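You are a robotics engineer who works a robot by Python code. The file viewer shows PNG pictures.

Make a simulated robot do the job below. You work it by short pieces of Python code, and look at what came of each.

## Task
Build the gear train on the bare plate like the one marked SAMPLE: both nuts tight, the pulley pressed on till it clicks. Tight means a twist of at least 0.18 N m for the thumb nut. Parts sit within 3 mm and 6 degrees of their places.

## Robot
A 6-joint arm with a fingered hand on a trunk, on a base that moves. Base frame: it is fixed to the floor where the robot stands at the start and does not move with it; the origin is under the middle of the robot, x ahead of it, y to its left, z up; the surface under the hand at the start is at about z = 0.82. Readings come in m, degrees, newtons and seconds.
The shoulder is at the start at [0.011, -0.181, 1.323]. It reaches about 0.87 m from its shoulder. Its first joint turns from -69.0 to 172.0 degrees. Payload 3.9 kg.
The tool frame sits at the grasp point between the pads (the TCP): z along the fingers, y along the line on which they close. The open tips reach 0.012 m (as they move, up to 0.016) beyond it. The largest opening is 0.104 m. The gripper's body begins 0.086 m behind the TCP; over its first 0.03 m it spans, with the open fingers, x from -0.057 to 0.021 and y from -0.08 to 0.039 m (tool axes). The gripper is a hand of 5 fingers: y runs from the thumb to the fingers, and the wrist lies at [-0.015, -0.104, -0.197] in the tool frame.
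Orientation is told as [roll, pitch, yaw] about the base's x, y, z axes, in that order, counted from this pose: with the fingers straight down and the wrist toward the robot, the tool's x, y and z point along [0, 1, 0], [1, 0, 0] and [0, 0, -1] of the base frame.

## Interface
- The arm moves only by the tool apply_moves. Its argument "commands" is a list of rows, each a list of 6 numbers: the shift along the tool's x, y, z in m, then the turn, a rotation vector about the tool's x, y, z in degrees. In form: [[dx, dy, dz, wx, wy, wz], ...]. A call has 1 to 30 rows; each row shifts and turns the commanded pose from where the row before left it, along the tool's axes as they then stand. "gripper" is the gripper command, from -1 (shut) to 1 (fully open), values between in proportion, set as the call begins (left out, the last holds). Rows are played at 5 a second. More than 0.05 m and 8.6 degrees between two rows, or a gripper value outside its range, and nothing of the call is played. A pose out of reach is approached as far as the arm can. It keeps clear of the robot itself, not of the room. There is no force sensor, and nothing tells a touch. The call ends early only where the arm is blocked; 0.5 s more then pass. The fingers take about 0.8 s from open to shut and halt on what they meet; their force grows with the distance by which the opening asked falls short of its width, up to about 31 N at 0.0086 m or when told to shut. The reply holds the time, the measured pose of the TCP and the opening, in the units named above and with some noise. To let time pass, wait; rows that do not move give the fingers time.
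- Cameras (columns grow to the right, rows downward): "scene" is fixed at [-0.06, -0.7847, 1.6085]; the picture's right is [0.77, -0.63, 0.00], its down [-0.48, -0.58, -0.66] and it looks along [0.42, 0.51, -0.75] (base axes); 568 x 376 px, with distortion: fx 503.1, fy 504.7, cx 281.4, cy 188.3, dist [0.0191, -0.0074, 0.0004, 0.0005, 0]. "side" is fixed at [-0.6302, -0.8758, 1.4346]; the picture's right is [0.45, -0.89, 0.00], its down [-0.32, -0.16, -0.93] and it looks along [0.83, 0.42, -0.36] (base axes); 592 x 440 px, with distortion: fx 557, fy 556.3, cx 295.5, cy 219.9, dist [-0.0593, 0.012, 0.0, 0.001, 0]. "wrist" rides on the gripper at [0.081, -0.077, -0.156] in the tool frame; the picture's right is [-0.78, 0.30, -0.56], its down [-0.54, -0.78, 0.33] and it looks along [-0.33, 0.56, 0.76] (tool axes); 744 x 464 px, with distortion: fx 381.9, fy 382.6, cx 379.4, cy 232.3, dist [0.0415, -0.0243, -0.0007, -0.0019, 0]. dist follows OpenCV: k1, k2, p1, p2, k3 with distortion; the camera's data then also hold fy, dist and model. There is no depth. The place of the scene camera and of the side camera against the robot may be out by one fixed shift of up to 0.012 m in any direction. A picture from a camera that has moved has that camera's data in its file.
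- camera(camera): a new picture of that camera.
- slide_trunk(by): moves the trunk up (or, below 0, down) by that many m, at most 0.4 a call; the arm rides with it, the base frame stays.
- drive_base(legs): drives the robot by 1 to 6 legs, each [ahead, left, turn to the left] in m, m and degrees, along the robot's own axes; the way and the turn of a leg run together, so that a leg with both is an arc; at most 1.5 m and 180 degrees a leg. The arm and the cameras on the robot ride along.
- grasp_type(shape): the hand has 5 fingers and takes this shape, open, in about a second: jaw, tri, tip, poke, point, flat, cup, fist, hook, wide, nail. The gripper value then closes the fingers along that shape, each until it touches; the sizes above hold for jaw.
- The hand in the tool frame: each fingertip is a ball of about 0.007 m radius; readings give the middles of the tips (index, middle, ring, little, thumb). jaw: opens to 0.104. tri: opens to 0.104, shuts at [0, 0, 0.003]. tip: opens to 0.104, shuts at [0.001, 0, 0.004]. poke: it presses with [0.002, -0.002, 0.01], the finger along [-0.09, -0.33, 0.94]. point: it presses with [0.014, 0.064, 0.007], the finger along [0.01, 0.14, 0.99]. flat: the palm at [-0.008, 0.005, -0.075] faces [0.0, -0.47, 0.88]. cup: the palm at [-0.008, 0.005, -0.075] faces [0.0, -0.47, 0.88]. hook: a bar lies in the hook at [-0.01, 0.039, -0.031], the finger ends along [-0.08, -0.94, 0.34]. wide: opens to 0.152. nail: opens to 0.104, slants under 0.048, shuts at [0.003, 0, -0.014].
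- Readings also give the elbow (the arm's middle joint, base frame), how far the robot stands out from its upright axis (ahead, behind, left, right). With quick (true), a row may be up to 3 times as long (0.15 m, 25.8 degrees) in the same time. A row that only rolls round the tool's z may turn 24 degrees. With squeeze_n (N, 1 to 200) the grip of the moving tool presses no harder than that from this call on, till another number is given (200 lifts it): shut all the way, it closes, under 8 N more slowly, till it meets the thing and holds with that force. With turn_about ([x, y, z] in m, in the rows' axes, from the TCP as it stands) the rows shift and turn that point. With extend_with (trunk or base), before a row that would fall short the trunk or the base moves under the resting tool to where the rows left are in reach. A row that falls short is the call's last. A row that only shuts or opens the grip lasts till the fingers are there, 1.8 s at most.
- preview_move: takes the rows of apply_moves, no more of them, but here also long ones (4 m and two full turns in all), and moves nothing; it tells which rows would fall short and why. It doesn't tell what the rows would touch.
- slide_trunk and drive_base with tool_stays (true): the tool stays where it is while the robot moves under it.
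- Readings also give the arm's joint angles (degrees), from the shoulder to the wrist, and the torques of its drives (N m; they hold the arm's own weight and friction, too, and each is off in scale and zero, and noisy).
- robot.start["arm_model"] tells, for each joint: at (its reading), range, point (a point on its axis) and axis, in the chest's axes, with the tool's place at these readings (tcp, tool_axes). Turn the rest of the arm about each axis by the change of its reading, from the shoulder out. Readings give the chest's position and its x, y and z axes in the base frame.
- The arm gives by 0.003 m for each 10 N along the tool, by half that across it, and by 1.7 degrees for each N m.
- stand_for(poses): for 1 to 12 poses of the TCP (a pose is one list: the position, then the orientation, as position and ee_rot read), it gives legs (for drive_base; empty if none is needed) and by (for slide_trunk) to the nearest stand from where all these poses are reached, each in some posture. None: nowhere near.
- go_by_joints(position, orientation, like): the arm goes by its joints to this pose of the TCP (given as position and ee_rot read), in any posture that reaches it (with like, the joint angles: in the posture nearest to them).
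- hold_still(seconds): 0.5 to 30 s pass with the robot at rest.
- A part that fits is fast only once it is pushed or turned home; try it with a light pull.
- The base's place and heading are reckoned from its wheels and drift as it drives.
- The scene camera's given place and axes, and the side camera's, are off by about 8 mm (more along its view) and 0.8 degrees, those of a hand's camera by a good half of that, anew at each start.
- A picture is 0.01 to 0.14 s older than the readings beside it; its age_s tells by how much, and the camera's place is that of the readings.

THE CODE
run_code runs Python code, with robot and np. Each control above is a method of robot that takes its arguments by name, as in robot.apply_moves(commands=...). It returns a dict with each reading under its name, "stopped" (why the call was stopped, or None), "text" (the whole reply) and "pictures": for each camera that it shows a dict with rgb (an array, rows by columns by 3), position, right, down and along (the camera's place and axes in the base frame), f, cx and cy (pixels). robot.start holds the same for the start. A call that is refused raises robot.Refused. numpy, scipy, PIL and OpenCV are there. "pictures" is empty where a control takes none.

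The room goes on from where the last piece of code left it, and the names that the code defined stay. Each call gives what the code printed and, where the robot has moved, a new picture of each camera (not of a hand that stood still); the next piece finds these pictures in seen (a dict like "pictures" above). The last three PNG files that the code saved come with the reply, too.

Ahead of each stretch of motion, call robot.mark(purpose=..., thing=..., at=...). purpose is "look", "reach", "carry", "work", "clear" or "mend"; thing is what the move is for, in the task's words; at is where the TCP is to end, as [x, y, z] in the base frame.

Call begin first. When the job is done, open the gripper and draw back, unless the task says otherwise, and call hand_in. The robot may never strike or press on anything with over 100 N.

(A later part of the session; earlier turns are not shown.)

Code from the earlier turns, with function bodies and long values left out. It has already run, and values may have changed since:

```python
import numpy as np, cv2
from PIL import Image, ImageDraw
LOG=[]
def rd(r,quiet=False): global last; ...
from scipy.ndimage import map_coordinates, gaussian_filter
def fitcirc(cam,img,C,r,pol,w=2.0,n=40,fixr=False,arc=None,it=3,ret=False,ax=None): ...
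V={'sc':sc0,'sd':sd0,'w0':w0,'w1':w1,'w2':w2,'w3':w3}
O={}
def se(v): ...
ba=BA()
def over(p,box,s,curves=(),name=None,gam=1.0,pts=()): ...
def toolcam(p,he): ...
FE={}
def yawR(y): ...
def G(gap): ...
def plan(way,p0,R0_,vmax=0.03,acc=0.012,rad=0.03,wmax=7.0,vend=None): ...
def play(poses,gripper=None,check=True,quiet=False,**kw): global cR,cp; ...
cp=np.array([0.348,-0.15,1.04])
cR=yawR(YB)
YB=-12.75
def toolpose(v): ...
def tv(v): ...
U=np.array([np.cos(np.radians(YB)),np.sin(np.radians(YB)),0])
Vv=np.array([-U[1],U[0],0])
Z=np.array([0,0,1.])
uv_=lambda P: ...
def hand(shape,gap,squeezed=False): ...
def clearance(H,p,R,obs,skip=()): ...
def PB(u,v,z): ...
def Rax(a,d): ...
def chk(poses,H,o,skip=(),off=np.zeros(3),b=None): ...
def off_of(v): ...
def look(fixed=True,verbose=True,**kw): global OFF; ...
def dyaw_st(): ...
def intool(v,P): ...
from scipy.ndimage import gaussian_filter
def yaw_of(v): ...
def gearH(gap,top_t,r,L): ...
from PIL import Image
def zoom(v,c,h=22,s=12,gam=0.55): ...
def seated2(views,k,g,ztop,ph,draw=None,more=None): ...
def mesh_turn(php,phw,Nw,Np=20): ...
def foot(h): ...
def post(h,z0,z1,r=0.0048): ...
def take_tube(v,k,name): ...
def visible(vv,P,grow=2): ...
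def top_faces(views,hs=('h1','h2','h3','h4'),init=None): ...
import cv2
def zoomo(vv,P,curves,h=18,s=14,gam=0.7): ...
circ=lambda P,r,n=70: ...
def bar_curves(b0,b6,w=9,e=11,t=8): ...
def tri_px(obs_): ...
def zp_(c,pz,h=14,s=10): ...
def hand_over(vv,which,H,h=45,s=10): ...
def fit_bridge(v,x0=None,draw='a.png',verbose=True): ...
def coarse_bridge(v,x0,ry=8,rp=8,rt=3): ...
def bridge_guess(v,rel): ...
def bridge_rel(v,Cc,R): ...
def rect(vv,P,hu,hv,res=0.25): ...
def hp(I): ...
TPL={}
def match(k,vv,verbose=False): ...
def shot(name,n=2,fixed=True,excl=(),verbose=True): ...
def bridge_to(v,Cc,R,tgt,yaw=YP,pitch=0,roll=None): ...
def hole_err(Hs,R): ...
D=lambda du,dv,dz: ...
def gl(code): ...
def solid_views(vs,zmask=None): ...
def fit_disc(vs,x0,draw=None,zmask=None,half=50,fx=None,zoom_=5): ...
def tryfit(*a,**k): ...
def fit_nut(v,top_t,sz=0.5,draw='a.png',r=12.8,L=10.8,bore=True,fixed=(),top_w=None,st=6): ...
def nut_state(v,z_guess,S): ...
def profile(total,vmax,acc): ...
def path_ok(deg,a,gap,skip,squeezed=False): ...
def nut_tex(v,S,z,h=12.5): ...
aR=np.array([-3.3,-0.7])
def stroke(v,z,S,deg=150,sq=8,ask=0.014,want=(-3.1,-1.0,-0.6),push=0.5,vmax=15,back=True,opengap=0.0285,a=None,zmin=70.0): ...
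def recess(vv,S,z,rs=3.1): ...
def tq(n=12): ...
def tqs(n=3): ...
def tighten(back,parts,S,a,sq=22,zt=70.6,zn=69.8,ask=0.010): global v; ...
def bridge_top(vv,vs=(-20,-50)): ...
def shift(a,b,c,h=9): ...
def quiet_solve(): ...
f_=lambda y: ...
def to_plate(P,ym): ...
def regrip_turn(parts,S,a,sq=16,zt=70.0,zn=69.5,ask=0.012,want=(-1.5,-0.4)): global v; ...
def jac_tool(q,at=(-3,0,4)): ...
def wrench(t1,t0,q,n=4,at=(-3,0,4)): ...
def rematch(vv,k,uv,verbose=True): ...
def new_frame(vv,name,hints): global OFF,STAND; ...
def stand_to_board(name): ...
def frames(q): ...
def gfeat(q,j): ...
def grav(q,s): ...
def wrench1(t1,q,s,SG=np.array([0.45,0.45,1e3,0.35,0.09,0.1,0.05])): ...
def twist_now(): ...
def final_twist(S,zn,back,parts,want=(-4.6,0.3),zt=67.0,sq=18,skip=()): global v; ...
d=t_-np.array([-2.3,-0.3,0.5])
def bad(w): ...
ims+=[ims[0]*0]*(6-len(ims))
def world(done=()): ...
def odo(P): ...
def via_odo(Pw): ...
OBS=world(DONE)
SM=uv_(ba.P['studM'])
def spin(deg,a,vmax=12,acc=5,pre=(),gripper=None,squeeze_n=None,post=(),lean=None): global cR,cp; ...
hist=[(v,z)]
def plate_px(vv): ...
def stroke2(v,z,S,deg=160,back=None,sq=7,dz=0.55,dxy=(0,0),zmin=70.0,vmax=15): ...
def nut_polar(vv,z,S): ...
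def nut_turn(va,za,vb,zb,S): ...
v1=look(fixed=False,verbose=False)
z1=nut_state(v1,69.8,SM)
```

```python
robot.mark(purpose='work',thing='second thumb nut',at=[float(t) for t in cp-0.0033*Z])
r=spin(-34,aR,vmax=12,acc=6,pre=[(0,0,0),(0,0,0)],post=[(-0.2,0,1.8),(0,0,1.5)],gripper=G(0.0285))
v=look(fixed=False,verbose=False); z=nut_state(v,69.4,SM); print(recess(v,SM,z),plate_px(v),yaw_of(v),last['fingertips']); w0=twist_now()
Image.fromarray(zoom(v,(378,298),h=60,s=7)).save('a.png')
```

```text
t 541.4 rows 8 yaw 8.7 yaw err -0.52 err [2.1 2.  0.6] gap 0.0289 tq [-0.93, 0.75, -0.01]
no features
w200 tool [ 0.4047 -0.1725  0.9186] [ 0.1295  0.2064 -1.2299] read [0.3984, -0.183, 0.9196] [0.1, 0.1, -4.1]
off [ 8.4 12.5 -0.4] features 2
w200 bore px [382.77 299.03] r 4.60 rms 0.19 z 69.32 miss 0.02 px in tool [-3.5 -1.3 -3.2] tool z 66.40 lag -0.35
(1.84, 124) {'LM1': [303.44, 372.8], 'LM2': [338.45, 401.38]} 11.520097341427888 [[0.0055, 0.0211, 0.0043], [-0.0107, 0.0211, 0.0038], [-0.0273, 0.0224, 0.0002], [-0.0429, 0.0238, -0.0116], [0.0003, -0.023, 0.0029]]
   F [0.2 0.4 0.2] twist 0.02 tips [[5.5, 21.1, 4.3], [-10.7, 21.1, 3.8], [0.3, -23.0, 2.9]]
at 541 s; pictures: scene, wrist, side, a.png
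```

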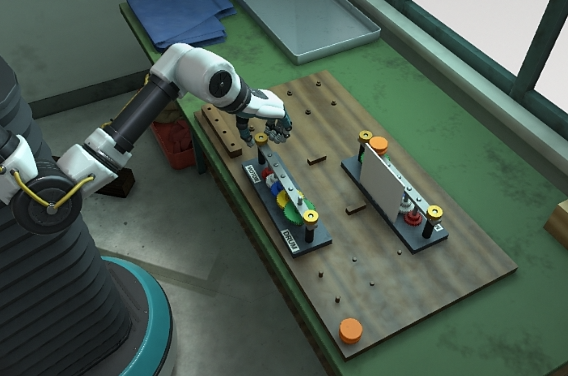

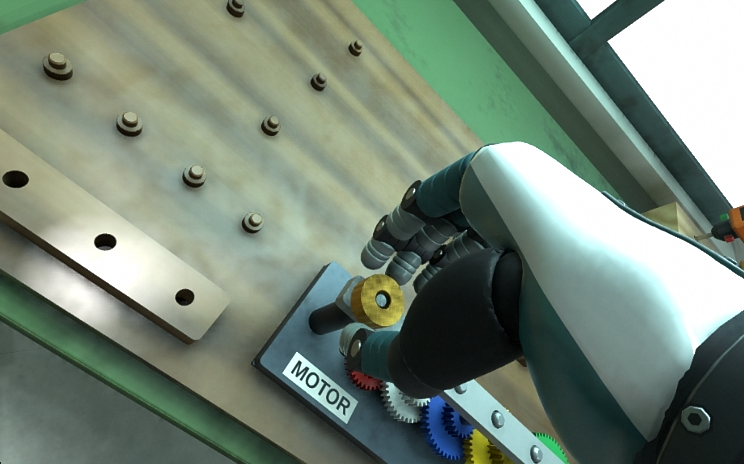

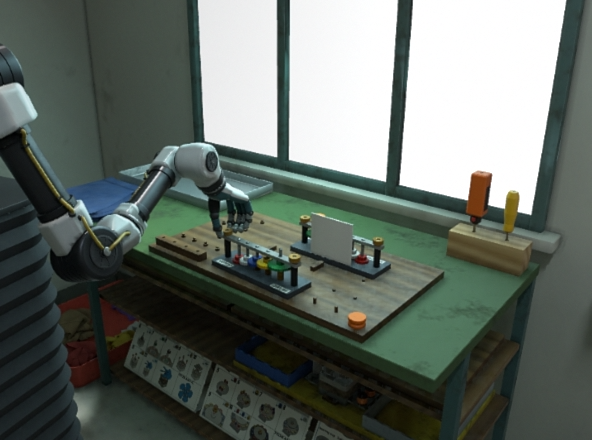

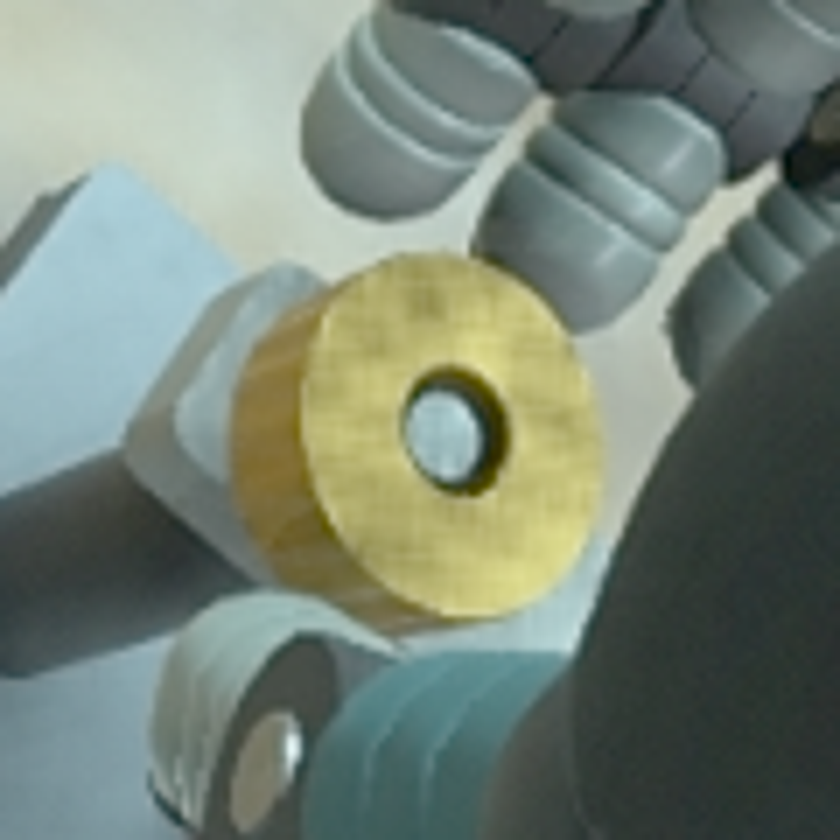

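```python
r=spin(0,aR,pre=[(-0.9,-0.8,-0.3),(0,0,0),(0,0,0),(0,0,0)],gripper=G(0.014),squeeze_n=7); w=twist_now()
v=look(fixed=False,verbose=False); z=nut_state(v,69.4,SM); print(recess(v,SM,z),plate_px(v),yaw_of(v))
Image.fromarray(zoom(v,(378,298),h=60,s=7)).save('a.png')
```

```text
t 542.7 rows 4 yaw 8.7 yaw err -0.52 err [ 0.3  0.2 -1.4] gap 0.0198 tq [-1.09, 0.84, 0.05]
   F [-0.3  0.1 -1.7] twist 0.06 tips [[5.9, 15.8, 4.8], [-10.7, 17.0, 4.0], [-0.3, -18.2, 2.9]]
Traceback (most recent call last):
  File "code110", line 7, in look
    NV[0]+=1; v='w%d'%NV[0]; shot(v,fixed=fixed,verbose=verbose,**kw); n=sum(1 for k,vv in O if vv==v)
                             ~~~~^^^^^^^^^^^^^^^^^^^^^^^^^^^^^^^^^^^^
  File "code219", line 6, in shot
    with contextlib.redirect_stdout(io.StringIO()): ba.solve(0)
                                                    ~~~~~~~~^^^
  File "code31", line 6, in ex_tips
    c=toolcam(w0,he); return (c.proj(np.array([t[2] for t in TO]))-np.array([t[3] for t in TO]))/1.0
  File "code24", line 31, in toolcam
    Rh,th=se(he); return Cam(p,Rc_@Rh,Tc+Rc_@th)
                         ~~~^^^^^^^^^^^^^^^^^^^^
IndexError: only integers, slices (`:`), ellipsis (`...`), numpy.newaxis (`None`) and integer or boolean arrays are valid indices
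at 543 s; pictures: scene, wrist, side
```

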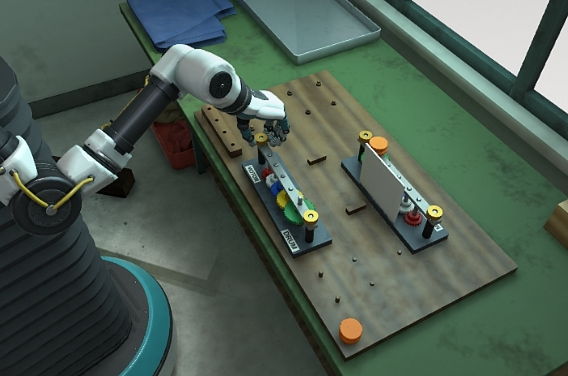

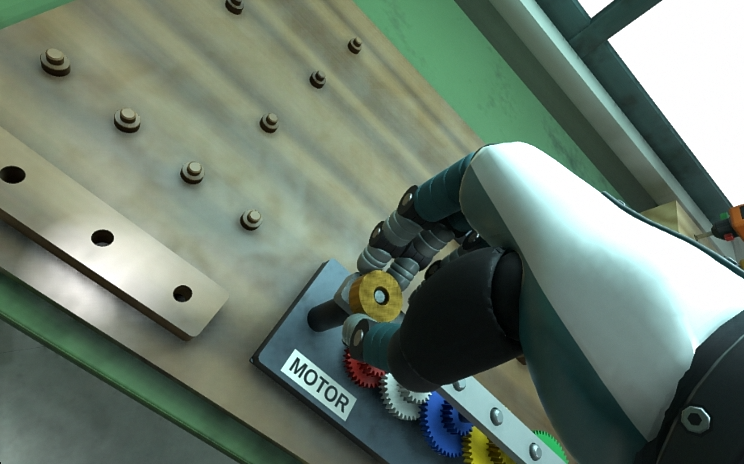

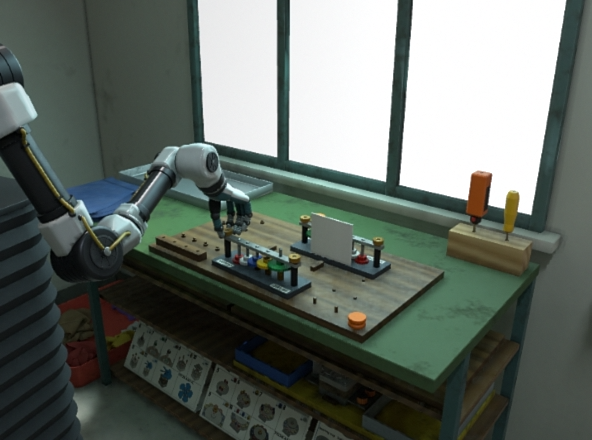

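```python
w0=V['w0'] if 'w0' in V else V['w200']
quiet_solve(); print(ba.he if not hasattr(ba.he,'shape') else np.round(ba.he*[1e3,1e3,1e3,57.3,57.3,57.3],2))
v=look(fixed=False,verbose=False); z=nut_state(v,69.4,SM); print(recess(v,SM,z),plate_px(v),yaw_of(v))
Image.fromarray(zoom(v,(378,298),h=60,s=7)).save('a.png')
```

```text
[ 2.19  5.25  1.33  0.25  0.1  -0.01]
no features
w202 tool [ 0.4036 -0.174   0.9188] [ 0.1196  0.1566 -1.224 ] read [0.3958, -0.1857, 0.9179] [0.1, 0.1, -4.1]
off [ 8.1 11.9 -0.5] features 2
w202 bore px [380.99 295.35] r 4.59 rms 0.14 z 69.44 miss 0.26 px in tool [-2.  -0.1 -3.1] tool z 66.50 lag -0.49
(1.68, 126) {'LM1': [301.79, 369.88], 'LM2': [336.94, 398.64]} 11.526041165991062
at 543 s; pictures: a.png
```

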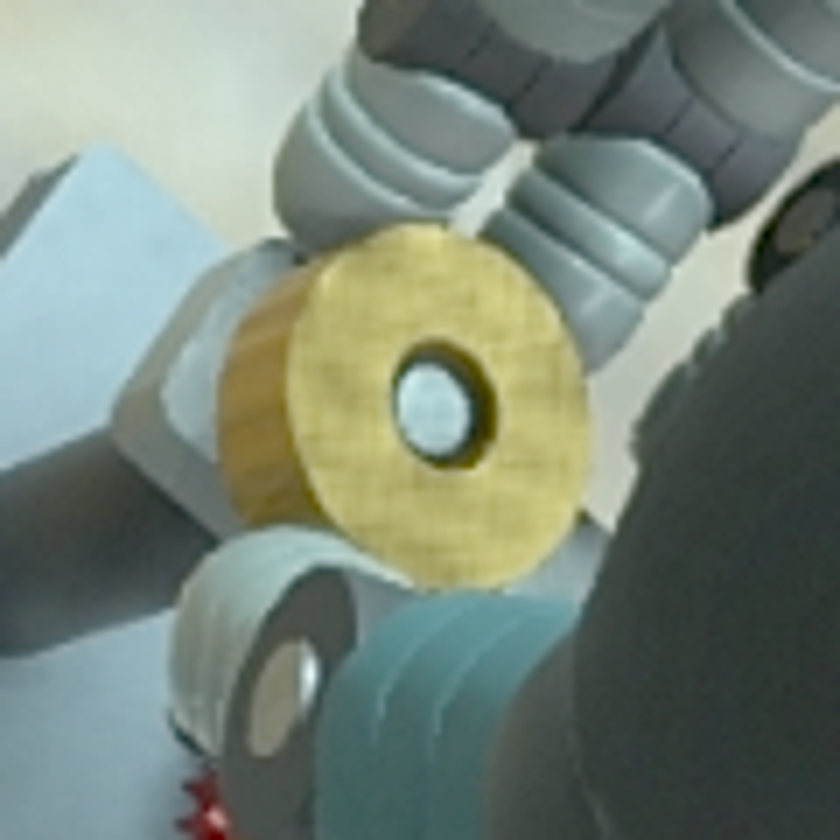

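```python
robot.mark(purpose='work',thing='second thumb nut',at=[float(t) for t in cp])
aT=(-2.4,-0.2); tw=[]
r=spin(0,aT,pre=[(0.4,0,0),(0,0,0)],gripper=-1,squeeze_n=200); wb=twist_now()
for dg in (7,6,6,6,5):
    r=spin(dg,aT,vmax=7,acc=7); wq=twist_now(); tw.append(round(float(wq[5]),2)); thx=last['fingertips'][4][0]*1e3
    if r['stopped'] or thx>3 or thx<-5.2 or (len(tw)>=2 and wq[5]>=0.36 and thx<-3.5) or np.linalg.norm(wq[:2])>9: break
r=spin(0,aT,pre=[(0,0,0)]*3,gripper=G(0.030)); print(tw)
v=look(verbose=False); z=nut_state(v,69.4,SM); print(recess(v,SM,z),plate_px(v),yaw_of(v))
Image.fromarray(zoom(v,(378,298),h=60,s=7)).save('a.png')
```

```text
t 543.7 rows 2 yaw 8.7 yaw err -0.52 err [ 0.4 -0.   0.1] gap 0.0148 tq [-0.98, 1.65, -0.03]
   F [-0.1  4.9 -0. ] twist -0.06 tips [[9.2, 14.1, 3.5], [-12.6, 15.7, 4.3], [0.1, -16.1, 3.0]]
t 544.3 rows 1 yaw 1.8 yaw err -0.32 err [ 0.1  0.6 -0.6] gap 0.0147 tq [-1.35, 1.4, 0.1]
   F [-1.1  4.6 -0. ] twist 0.13 tips [[9.2, 12.8, 3.7], [-12.0, 17.0, 4.2], [0.2, -15.2, 2.3]]
t 545.0 rows 1 yaw -4.2 yaw err -0.42 err [ 2.2  2.2 -1. ] gap 0.0125 tq [-2.23, 0.81, -0.09]
   F [-5.   3.3  0.1] twist 0.10 tips [[6.7, 11.0, 3.0], [-12.1, 15.8, 4.2], [0.0, -13.0, 2.1]]
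t 545.7 rows 1 yaw -9.9 yaw err -0.02 err [ 1.2  1.4 -0.4] gap 0.0109 tq [-2.12, 0.73, 0.03]
   F [-3.8  1.9 -1.4] twist 0.19 tips [[8.6, 9.3, 3.0], [-12.1, 15.8, 4.2], [-2.5, -13.3, 1.2]]
t 546.3 rows 1 yaw -16.2 yaw err -0.42 err [0.8 0.8 5.6] gap 0.0101 tq [-1.83, 0.25, -0.34]
   F [-6.   7.5 10.1] twist -0.10 tips [[6.6, -3.7, -1.9], [-11.5, 23.3, 6.6], [-1.1, 0.1, -2.8]]
t 548.2 rows 3 yaw -16.1 yaw err -0.32 err [ 3.7 -2.9 -1. ] gap 0.0404 tq [-0.27, 0.22, 0.03]
[0.13, 0.1, 0.19, -0.1]
no features
w203 tool [ 0.407  -0.1759  0.9201] [  0.0036  -0.3136 -26.1656] read [0.4002, -0.1887, 0.9183] [0.0, -0.2, -28.9]
off [10.5  9.9  0.8] features 2
w203 bore px [378.83 301.82] r 4.15 rms 0.34 z 70.54 miss 1.12 px in tool [-1.7 -3.1 -2.9] tool z 67.80 lag 0.80
(2.2, 1) {'LD1': [519.51, 415.93], 'LD2': [541.78, 421.72]} -13.415562866831376
at 548 s; pictures: scene, wrist, side, a.png
```

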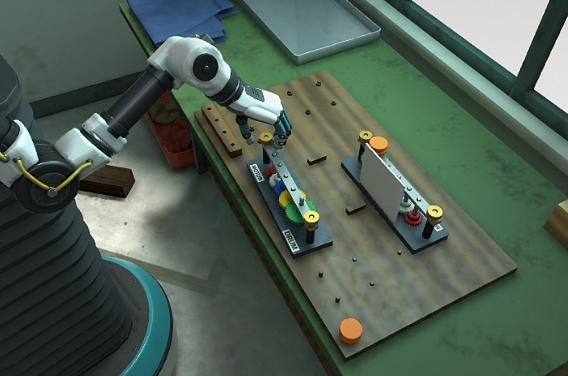

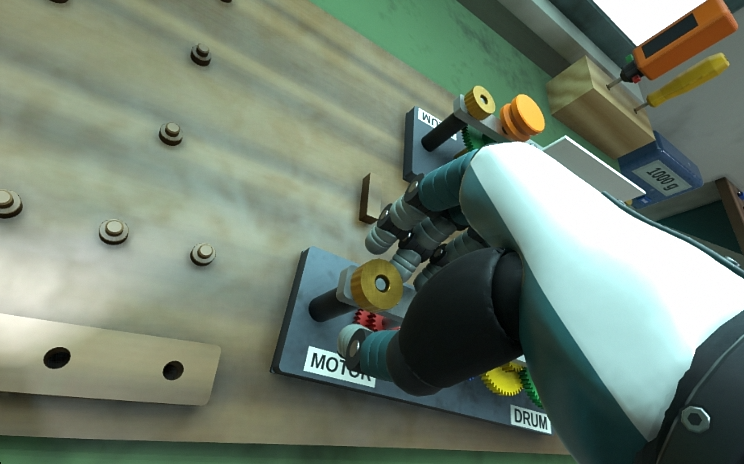

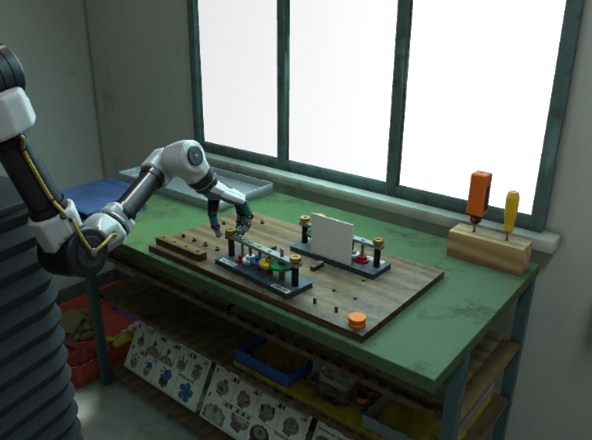

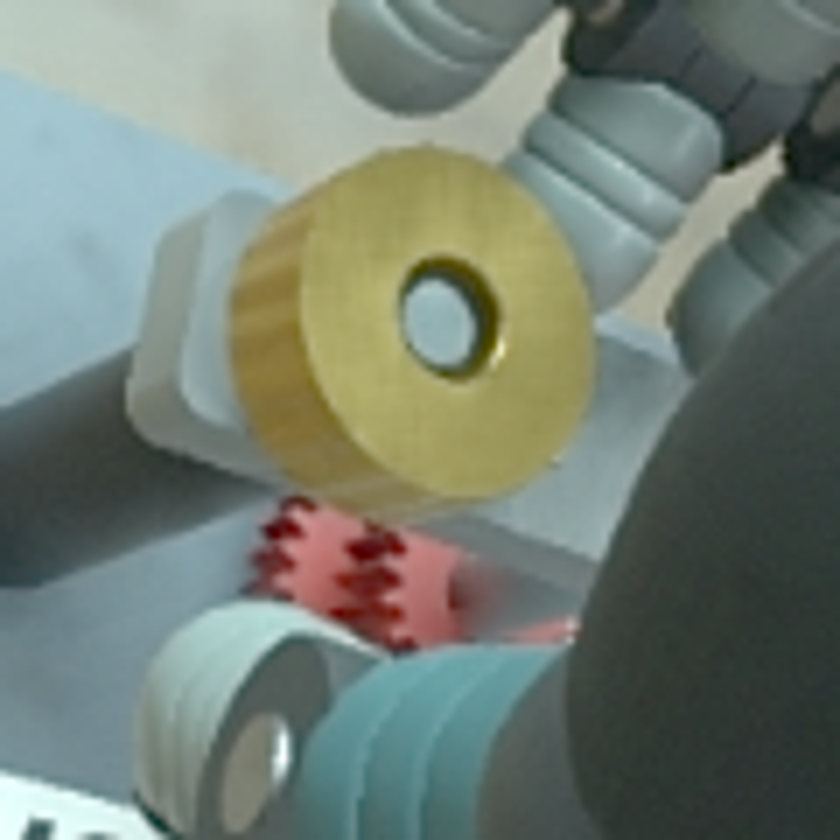

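```python
cam=ba.cam(v); Pb=cam.onz(np.array([381.5,284.0]),PB(0,0,69.4)[2]); o=fitcirc(cam,V[v],Pb,0.0045,1,w=3,n=32); print(o[:3],uv_(o[4]),intool(v,o[4]))
ba.P['nutM']=PB(SM[0],SM[1],69.4)
# anchor the nut's bore as a landmark from the views before the push
for vv in ('w199','w200','w202'):
    oo=fitcirc(ba.cam(vv),V[vv],ba.P['nutM'],0.0045,1,w=2.5,n=32); O[('nutM',vv)]=oo[0]; ba.sig[('nutM',vv)]=0.3
quiet_solve(); print(uv_(ba.P['nutM']))
FE['nutM']=(0.0045,1)
hints={'LD1':O[('LD1',v)].copy(),'LD2':O[('LD2',v)].copy(),'nutM':o[0].copy()}
new_frame(v,'s10',hints)
cam=ba.cam(v); im=over(V[v],(250,220,580,450),4,[circ(ba.P['nutM'],0.0128)] if False else [],name='a.png',pts=[cam.proj(ba.P[k]) for k in ('LM1','LM2','LD1','LD2','nutM')])
print(intool(v,ba.P['nutM']),yaw_of(v),uv_(toolpose(v)[0]),recess(v,SM,69.4))
```

```text
(array([381.6706, 282.9071]), np.float64(0.0045200633766513424), 0.26400762266289035) [  8.8 135.4  69.6] [-0.8  6.8 -1.7]
[ -0.9 136.8  69.2]
nutM w203 [381.7  282.92] d [0.03 0.02] r 4.55 rms 0.28 s 48 [  5.  121.7  69.2]

stand change [-12.3   4.5  -0.1] [ 0.01  0.   -2.86]
w203 tool [ 0.3979 -0.1717  0.9204] [ -0.0649  -0.3228 -28.9993] read [0.4002, -0.1887, 0.9183] [0.0, -0.2, -28.9]
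[('nutM', array([ 0.01, -0.  ]))]
OFF [ 1.4341 14.1757  1.1179]
[-1.1  7.2 -1.1] -16.249270786099334 [ -7.5 140.   68.2] (1.52, 92)
at 548 s; pictures: a.png
```

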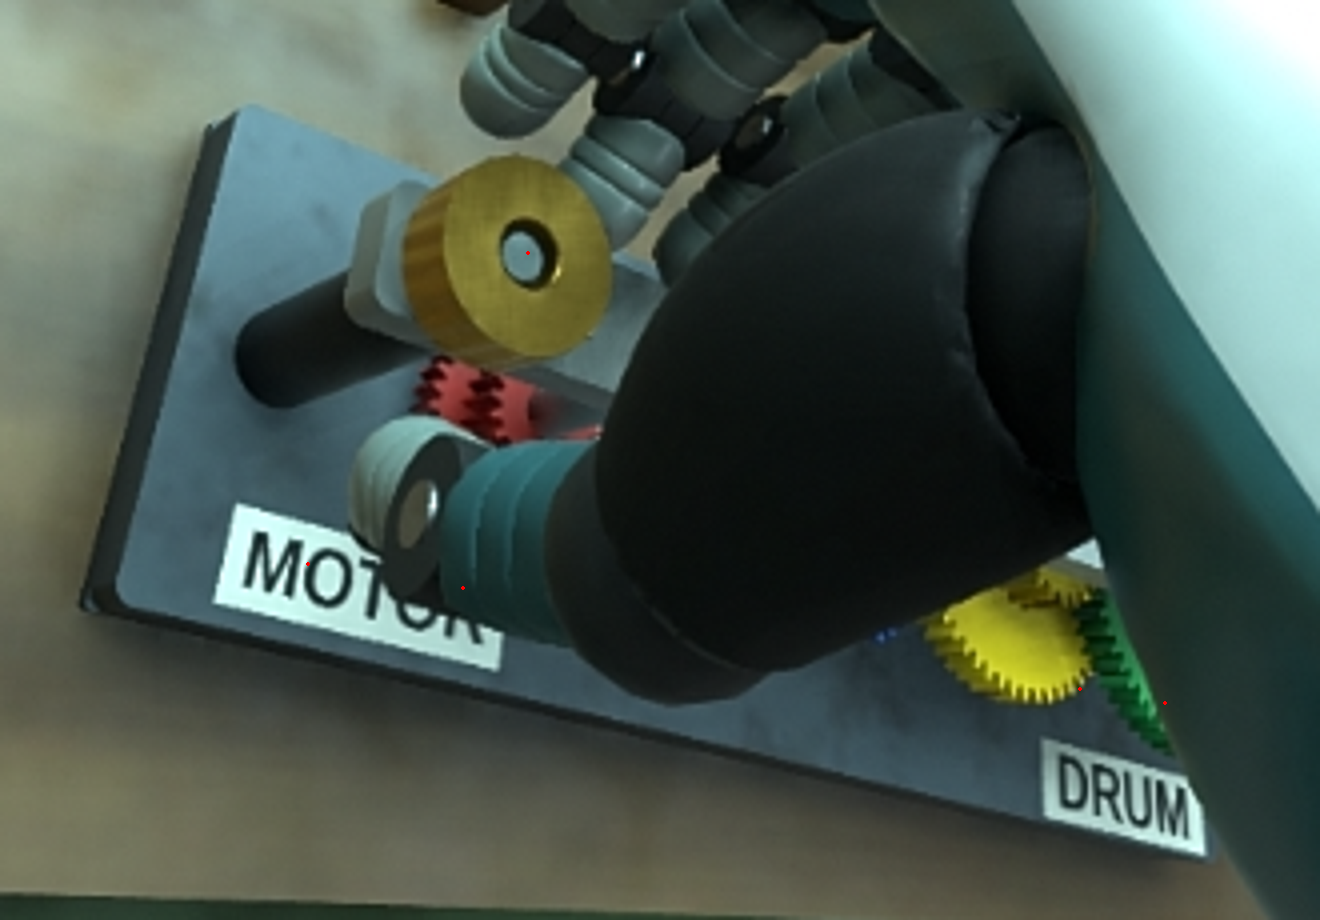

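```python
for k in ('LD1','LD2'): O[(k,v)]=hints[k]; ba.sig[(k,v)]=0.5
quiet_solve(); quiet_solve()
for k in TPL: match(k,v,True)
quiet_solve(); s_=ba.st['s10']-ba.st['s9']; print('\nchange',np.round(s_[:3]*1e3,1),np.round(np.degrees(s_[3:]),2)); tv(v)
print([(k,np.round(O[(k,w_)]-ba.cam(v).proj(ba.P[k]),2).tolist()) for k,w_ in O if w_==v]); OFF=off_of(v)[0]; print(OFF*1e3,dyaw_st())
cam=ba.cam(v); im=over(V[v],(250,220,580,450),4,[],name='a.png',pts=[cam.proj(ba.P[k]) for k in ('LM1','LM2','LD1','LD2','nutM')])
print(intool(v,ba.P['nutM']),yaw_of(v),uv_(toolpose(v)[0]),recess(v,SM,69.4),last['fingertips'])
# plate's total shift against the board so far
for nm,P in (('M',ba.P['nutM']),('D',PB(0.7,-79.2,69.4))):
    def back(st,P): 
        R_,t_=se(ba.st[st]); return R_.T@(P-t_)
    print(nm,np.round((back('s10',P)-back('s9',P))*1e3,1))
```

```text
LM1 w203 [0.02 0.09] 0.96 | LD1 w203 [-0.09 -0.1 ] 0.97 | LD2 w203 [-0.13 -0.18] 0.9 | 
change [-6.7  3.8 -0.2] [0.01 0.   2.52]
w203 tool [ 0.3977 -0.1726  0.9199] [ -0.0076  -0.3277 -23.5738] read [0.4002, -0.1887, 0.9183] [0.0, -0.2, -28.9]
[('nutM', [0.03, -0.04]), ('LD1', [0.01, 0.0]), ('LD2', [0.04, 0.04]), ('LM1', [-0.03, -0.02])]
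[ 1.236  13.2692  0.6572] 5.411010390397677
[-0.9  6.9 -1.5] -10.823768319331137 [ -7.5 139.   67.7] (1.54, 93) [[0.0065, 0.0365, 0.0054], [-0.0108, 0.0208, 0.003], [-0.0279, 0.0221, 0.0006], [-0.0436, 0.0237, -0.0121], [0.0003, -0.0234, 0.0037]]
M [ -3.2 -20.9   0.3]
D [-12.3 -18.2   0.3]
at 548 s; pictures: a.png
```

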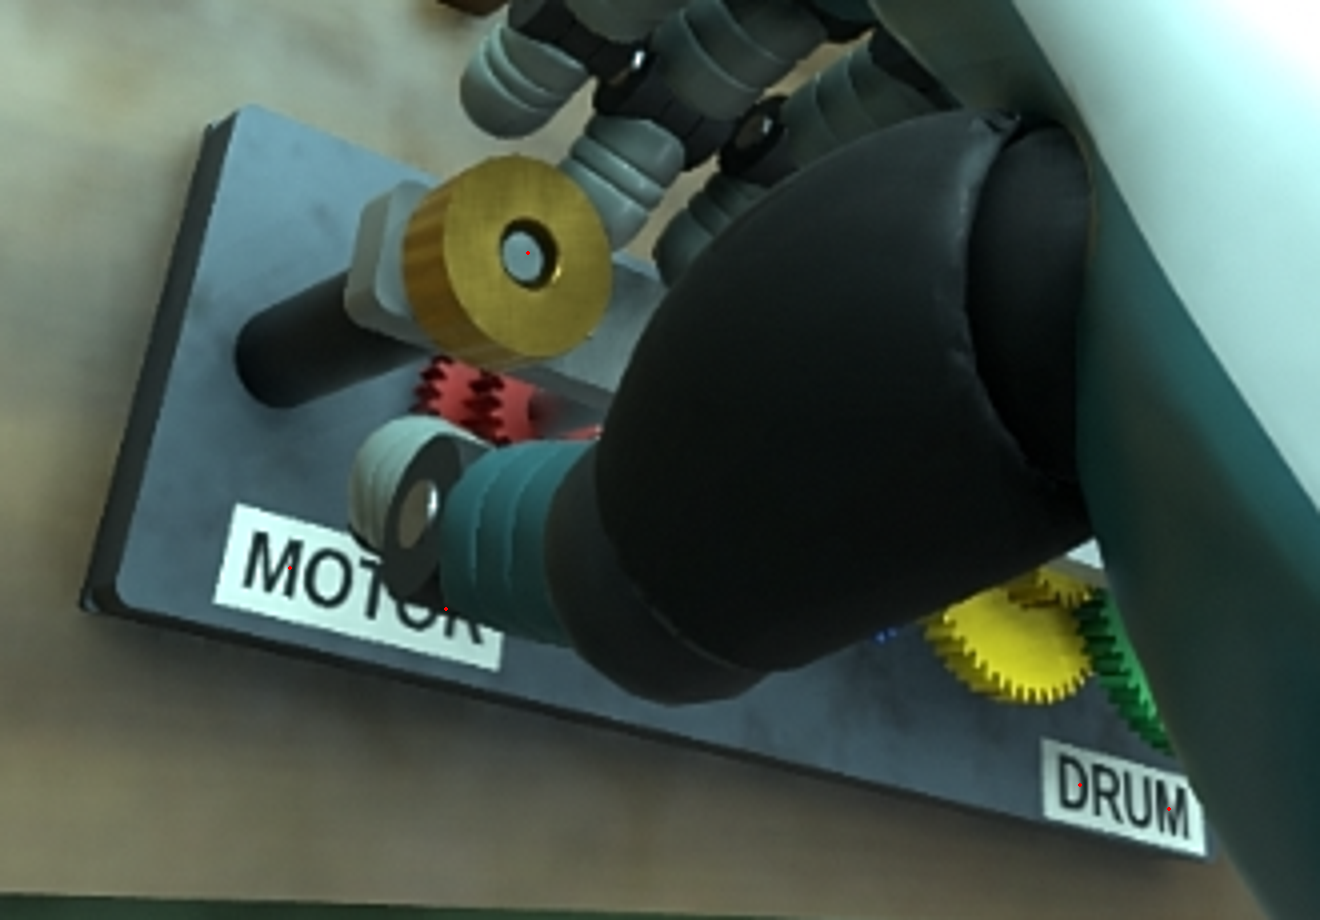

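```python
SM=uv_(ba.P['nutM'])
Rw=yawR(YB+15); pw=PB(SM[0],SM[1],66.9)-Rw@np.array([-2.4,-0.4,0])*1e-3
# true tool pose -> command, on the readings' mean offset
tp_,tR_=toolpose(v); rdp=np.array(last['position']); print('read-cmd',(rdp-cp)*1e3)
dcmd=Rax(Z,-dyaw_st())@(pw-tp_); pn=rdp+dcmd-np.array([1.5,0.6,0])*1e-3; pn[2]=cp[2]+(66.9-uv_(cp)[2])*1e-3; Rn=Rax(Z,-dyaw_st())@Rw
print((pn-cp)*1e3)
poses=plan([(pn,Rn)],cp,cR,vmax=0.006,acc=0.005,wmax=8)
print(chk(poses,hand('jaw',30),OBS,skip=('studM','nutA','nutA2','nutM'),off=OFF))
robot.mark(purpose='mend',thing='second thumb nut',at=[float(t) for t in pn])
r=play(poses,gripper=G(0.0295))
v=look(fixed=False,verbose=False); z=nut_state(v,69.4,SM); print(recess(v,SM,z),plate_px(v),yaw_of(v)); wq=twist_now()
Image.fromarray(zoom(v,(378,298),h=60,s=7)).save('a.png')
```

```text
read-cmd [ 3.7221 -2.8665 -0.9911]
[ 8.317  -5.1588 -0.1   ]
rows 5 clear (1.8, 'middle', 'bridge') at 0 ik min 18 at 0
(1.8187623554170134, 17.887255162379407)
t 549.6 p [0.4071, -0.1905, 0.9195] e [-0.1, 0.1, -3.9] err mm [2.3 0.5 0.3] gap 0.0288 q [8.7, 19.3, 0.0, 105.7, 14.3, -76.8, 9.7] tq [9.83, 5.51, -0.06, 7.54, -0.71, 0.73, -0.04]
no features
w204 tool [ 0.4044 -0.1749  0.9188] [0.0701 0.1784 1.613 ] read [0.4071, -0.1905, 0.9195] [-0.1, 0.1, -3.9]
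off [-0.4 16.1 -0.4] features 2
w204 bore px [378.74 296.46] r 4.54 rms 0.23 z 69.02 miss 0.24 px in tool [-1.1 -0.8 -2.6] tool z 66.60 lag -0.37
(1.7, 114) {'LM1': [297.36, 369.85], 'LM2': [331.42, 400.76]} 14.362990476140055
   F [ 0.9 -0.4 -0.8] twist -0.07 tips [[6.7, 20.8, 4.4], [-10.8, 20.8, 3.0], [-0.1, -23.1, 3.6]]
at 550 s; pictures: scene, wrist, side, a.png
```

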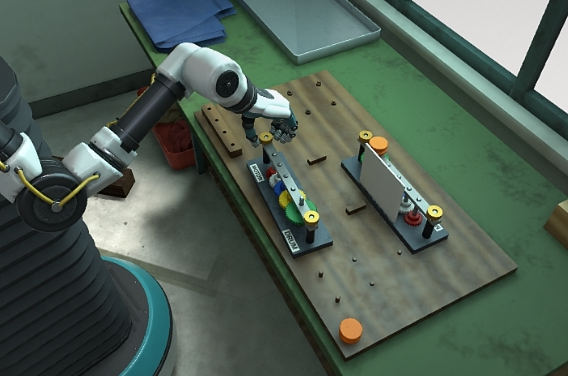

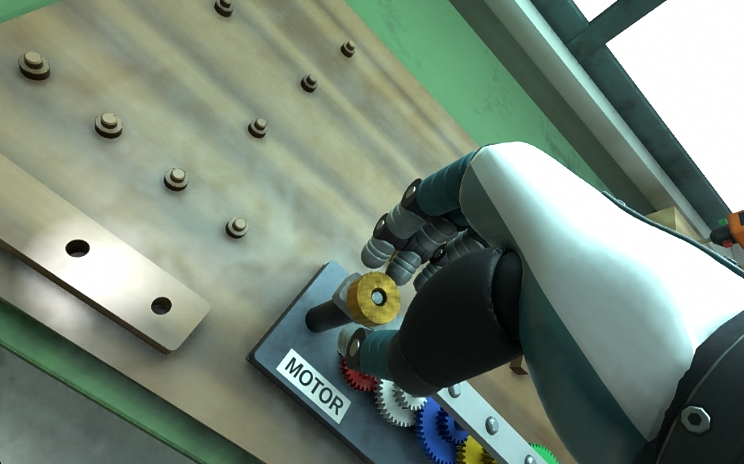

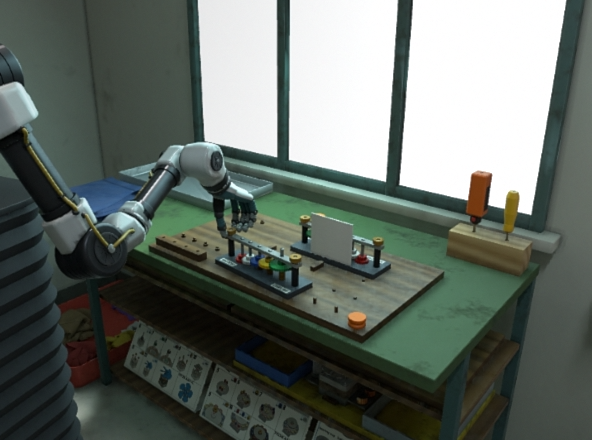

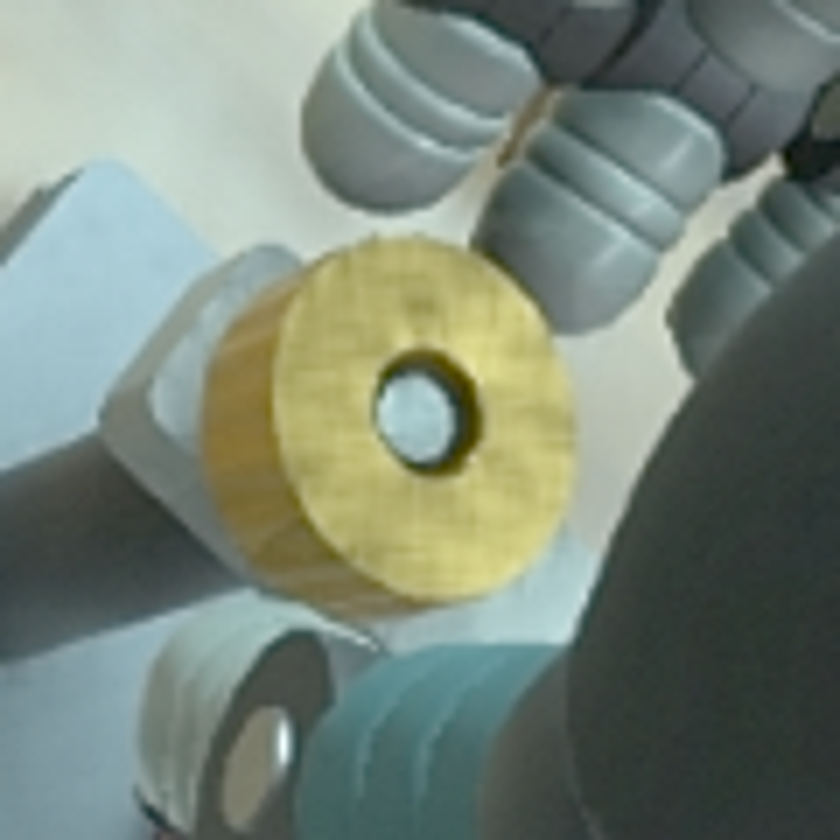

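```python
tcam=toolcam(V[v],ba.he)
def tip_shift(va,vb,P=(0,-18,3),h=8,off=(0,0)):
    P=np.array(P)*1e-3; c=tcam.proj(P)+np.array(off); x,y=int(round(c[0])),int(round(c[1])); s=6
    def up(vv,hh): g=V[vv]['rgb'].astype('float32').mean(2)[y-hh:y+hh+1,x-hh:x+hh+1]; return cv2.resize(g,None,fx=s,fy=s,interpolation=cv2.INTER_CUBIC)
    r=cv2.matchTemplate(up(vb,h+12),up(va,h),cv2.TM_CCOEFF_NORMED); i,j=np.unravel_index(r.argmax(),r.shape); d=np.array([j,i])/s-12
    J=np.array([(tcam.proj(P+e*1e-3)-tcam.proj(P)) for e in np.eye(3)[:2]]).T
    return np.round(np.linalg.solve(J,d),2),round(float(r.max()),2),np.round(d,1)
robot.mark(purpose='work',thing='second thumb nut',at=[float(t) for t in cp])
aT=(-2.0,-0.4)
r=spin(0,aT,pre=[(0.7,-0.3,0),(0,0,0),(0,0,0),(0,0,0)],gripper=G(0.014),squeeze_n=7); wq=twist_now()
vA=look(fixed=False,verbose=False); nut_state(vA,69.4,SM)
r=spin(12,aT,vmax=6,acc=6); wq=twist_now()
v=look(fixed=False,verbose=False); nut_state(v,69.4,SM); print(recess(v,SM,69.4))
print(tcam.proj(np.array([0,-0.018,0.003])),'thumb',tip_shift(vA,v,off=(3,4)),'index',tip_shift(vA,v,(6,16,4),off=(0,-4)),'middle',tip_shift(vA,v,(-11,17,4),off=(2,-4)))
Image.fromarray(np.hstack([zoom(vA,(378,298),h=60,s=6),zoom(v,(378,298),h=60,s=6)])).save('a.png')
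```

```text
t 551.4 rows 4 yaw 9.3 yaw err -0.24 err [ 2.   0.6 -0.4] gap 0.0209 tq [-0.81, 1.35, 0.05]
   F [ 0.9  2.8 -0.8] twist 0.02 tips [[6.2, 16.2, 3.4], [-10.9, 17.0, 3.7], [0.1, -19.4, 3.5]]
w205 tool [ 0.4035 -0.1739  0.919 ] [0.1464 0.1687 2.0405] read [0.4065, -0.1897, 0.9188] [0.1, 0.1, -3.4]
off [-1.  16.4 -0.2] features 3
w205 bore px [380.92 295.74] r 4.56 rms 0.11 z 69.28 miss 0.07 px in tool [-2.2  0.  -2.7] tool z 66.80 lag -0.18
t 552.4 rows 2 yaw -2.8 yaw err -0.34 err [ 1.4  0.7 -0.2] gap 0.0192 tq [-1.21, 0.89, -0.05]
   F [-1.6  2.   0.6] twist -0.04 tips [[5.9, 16.3, 3.4], [-10.9, 17.0, 3.7], [-0.7, -18.0, 2.1]]
w206 tool [ 0.404  -0.173   0.9197] [  0.125   -0.2005 -10.3021] read [0.4063, -0.1897, 0.919] [0.1, -0.2, -15.5]
off [-0.9 17.4  0.5] features 3
w206 bore px [381.96 296.66] r 4.57 rms 0.14 z 69.42 miss 0.14 px in tool [-3.1  0.2 -2.2] tool z 67.40 lag 0.48
(1.68, 111)
[359.2638 329.4379] thumb (array([-0.75, -0.14]), 0.97, array([1.2, 1. ])) index (array([ 0.68, -1.06]), 0.96, array([-1.7,  1. ])) middle (array([-0.1 ,  0.06]), 0.97, array([0.2, 0. ]))
at 552 s; pictures: scene, wrist, side, a.png
```

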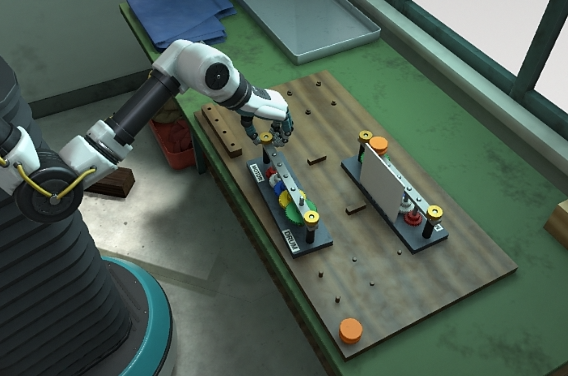

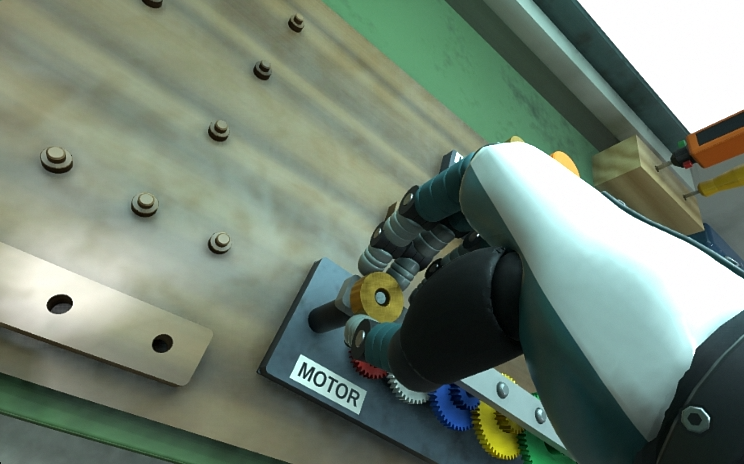

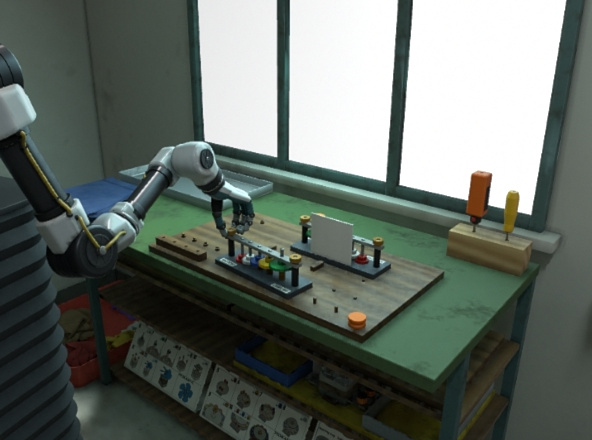

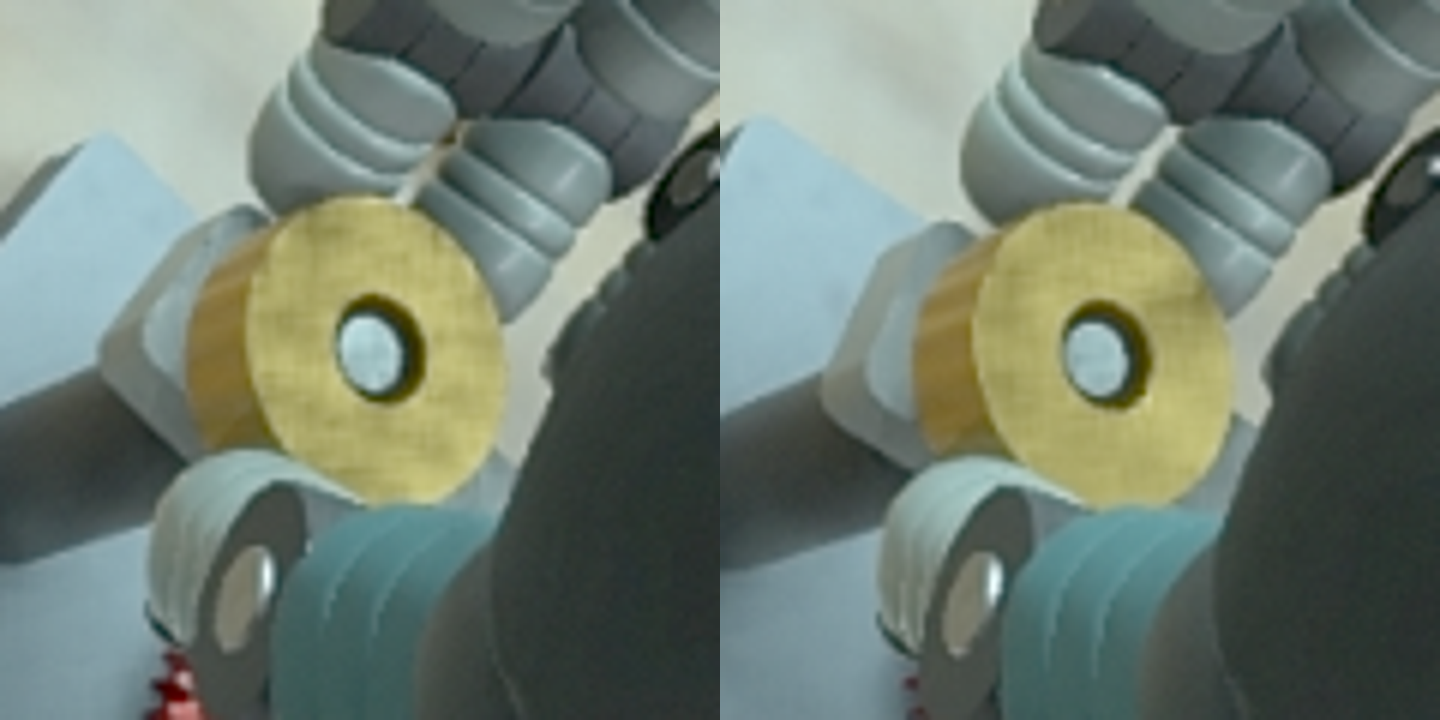

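```python
print('free run',tip_shift('w188','w189',off=(3,4)),tip_shift('w188','w189',(6,16,4),off=(0,-4)))
print('last light stroke',tip_shift('w188','w199',off=(3,4)),tip_shift('w188','w199',(6,16,4),off=(0,-4)))
def unwrap(vv,z=69.4,a0=40,a1=200):
    cam=ba.cam(vv); o=fitcirc(cam,V[vv],ba.P['nutM'],0.0045,1,w=3.5,n=32); P=o[4]
    an=np.radians(np.arange(a0,a1,0.25)); ds=np.arange(1.0,9.0,0.25)
    pts=P+12.75e-3*(np.cos(an)[:,None]*U+np.sin(an)[:,None]*Vv)[None]-ds[:,None,None]*1e-3*Z
    px=cam.proj(pts.reshape(-1,3)); I=np.stack([map_coordinates(V[vv]['rgb'][...,c].astype(float),px[:,::-1].T,order=3).reshape(len(ds),-1) for c in range(3)],-1)
    return I
import matplotlib; matplotlib.use('Agg')
ims=[]
for vv in ('w199','w200','w202','w203','w204','w205','w206'):
    I=unwrap(vv); g=np.log(I[...,:2].mean(2)+5); g=g-gaussian_filter(g,(0,40),mode='nearest'); g=np.vstack([g,np.tile(g.mean(0),(14,1)),np.full((3,g.shape[1]),-1)])
    ims.append(np.clip(128+g*900,0,255)); print(vv,round(yaw_of(vv),1))
im=Image.fromarray(np.vstack(ims).astype('uint8')); im=im.resize((im.width*2,im.height*3),Image.BICUBIC).convert('RGB'); d=ImageDraw.Draw(im)
for a in range(40,200,10): d.line([((a-40)*8,0),((a-40)*8,8)],fill='red'); d.text(((a-40)*8+2,8),str(a),fill='red')
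im.save('a.png')
```

```text
free run (array([0.88, 1.44]), 0.69, array([-0.5, -3.7])) (array([ 6.66, -3.2 ]), 0.47, array([-12. ,  -1.5]))
last light stroke (array([-1.79,  1.65]), 0.62, array([ 4.2, -1.5])) (array([-3.67,  6.07]), 0.47, array([ 9.2, -6. ]))
Traceback (most recent call last):
  File "code295", line 9, in <module>
    import matplotlib; matplotlib.use('Agg')
    ^^^^^^^^^^^^^^^^^
ModuleNotFoundError: No module named 'matplotlib'
at 552 s; pictures: none, as the robot has not moved
```

```python
ims=[]
for vv in ('w199','w200','w202','w203','w204','w205','w206'):
    I=unwrap(vv); g=np.log(np.clip(I[...,:2].mean(2),0,None)+5); g=g-gaussian_filter(g,(0,40),mode='nearest'); g=np.vstack([g,np.tile(g.mean(0),(14,1)),np.full((3,g.shape[1]),-1)])
    ims.append(np.clip(128+g*900,0,255)); print(vv,round(yaw_of(vv),1))
im=Image.fromarray(np.vstack(ims).astype('uint8')); im=im.resize((im.width*2,im.height*3),Image.BICUBIC).convert('RGB'); d=ImageDraw.Draw(im)
for a in range(40,200,10): d.line([((a-40)*8,0),((a-40)*8,8)],fill='red'); d.text(((a-40)*8+2,8),str(a),fill='red')
im.save('a.png')
```

```text
w199 -22.1
w200 11.5
w202 11.5
w203 -10.8
w204 14.4
w205 14.8
w206 2.4
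at 552 s; pictures: a.png
```

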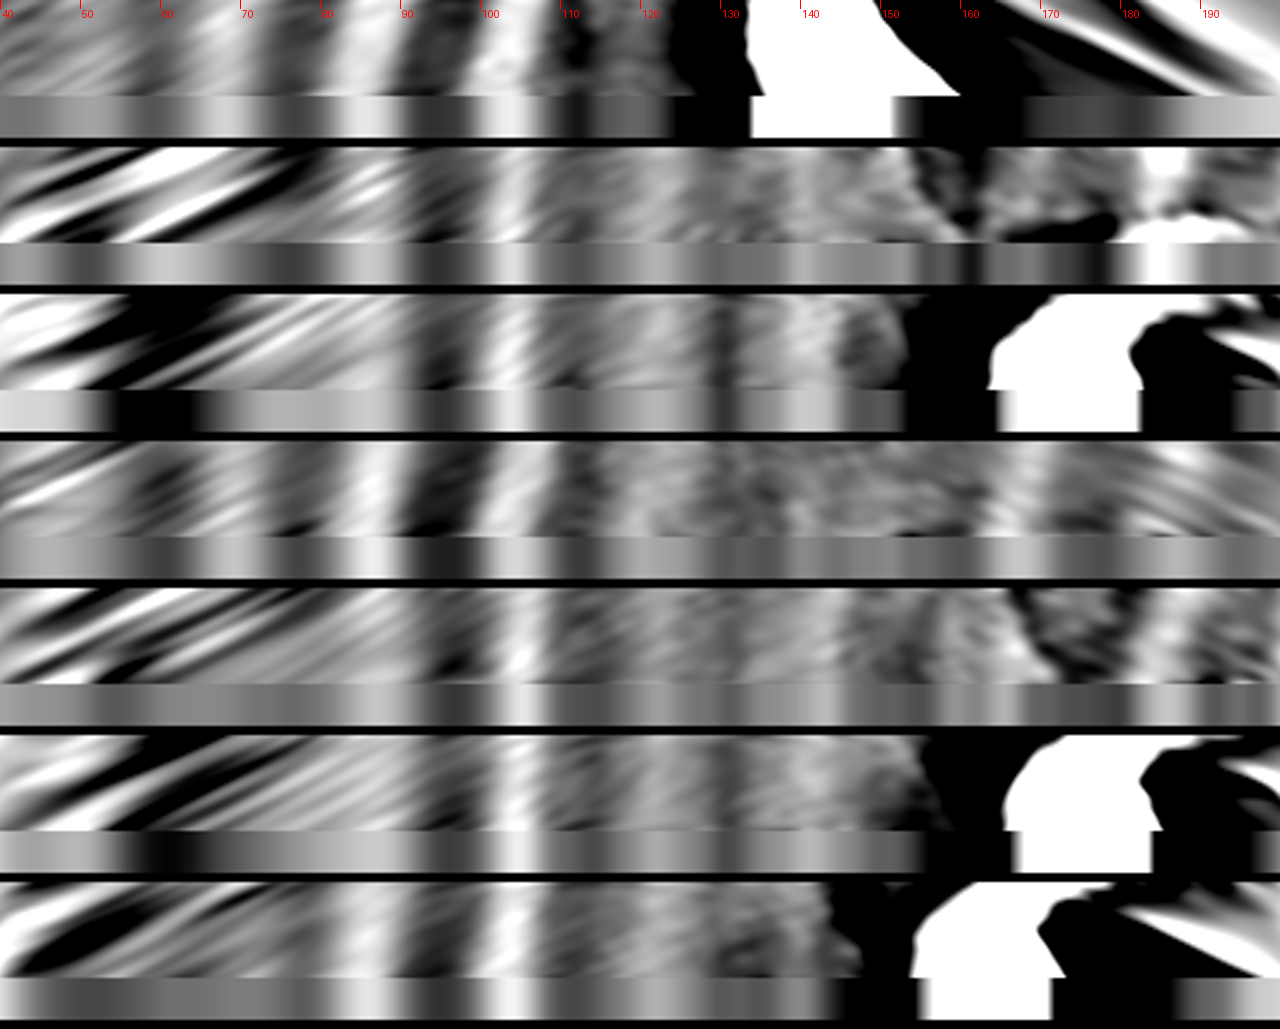

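```python
def unwrap(vv,z=69.4,a0=40,a1=200,S=None):
    S=SM if S is None else S
    cam=ba.cam(vv); o=fitcirc(cam,V[vv],PB(S[0],S[1],z),0.0045,1,w=3.5,n=32); P=o[4]
    an=np.radians(np.arange(a0,a1,0.25)); ds=np.arange(1.0,9.0,0.25)
    pts=P+12.75e-3*(np.cos(an)[:,None]*U+np.sin(an)[:,None]*Vv)[None]-ds[:,None,None]*1e-3*Z
    px=cam.proj(pts.reshape(-1,3)); return np.stack([map_coordinates(V[vv]['rgb'][...,c].astype(float),px[:,::-1].T,order=3).reshape(len(ds),-1) for c in range(3)],-1)
def strips(lst,a0,a1,name,S=None):
    ims=[]
    for vv,z_ in lst:
        I=unwrap(vv,z_,a0,a1,S); g=np.log(np.clip(I[...,:2].mean(2),0,None)+5); g=g-gaussian_filter(g,(0,40),mode='nearest'); g=np.vstack([g[::2],np.tile(g.mean(0),(10,1)),np.full((3,g.shape[1]),-1)])
        ims.append(np.clip(128+g*1200,0,255))
    im=Image.fromarray(np.vstack(ims).astype('uint8')); im=im.resize((im.width*2,im.height*3),Image.BICUBIC).convert('RGB'); d=ImageDraw.Draw(im)
    for a in range(a0,a1,10): d.line([((a-a0)*8,0),((a-a0)*8,8)],fill='red'); d.text(((a-a0)*8+2,8),str(a),fill='red')
    im.save(name)
strips([(h_[0],h_[1]) for h_ in hist],130,270,'a.png'); print([h_[0] for h_ in hist])
```

```text
['w188', 'w190', 'w191', 'w192', 'w193', 'w194', 'w195', 'w196', 'w197', 'w198']
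at 552 s; pictures: a.png
```

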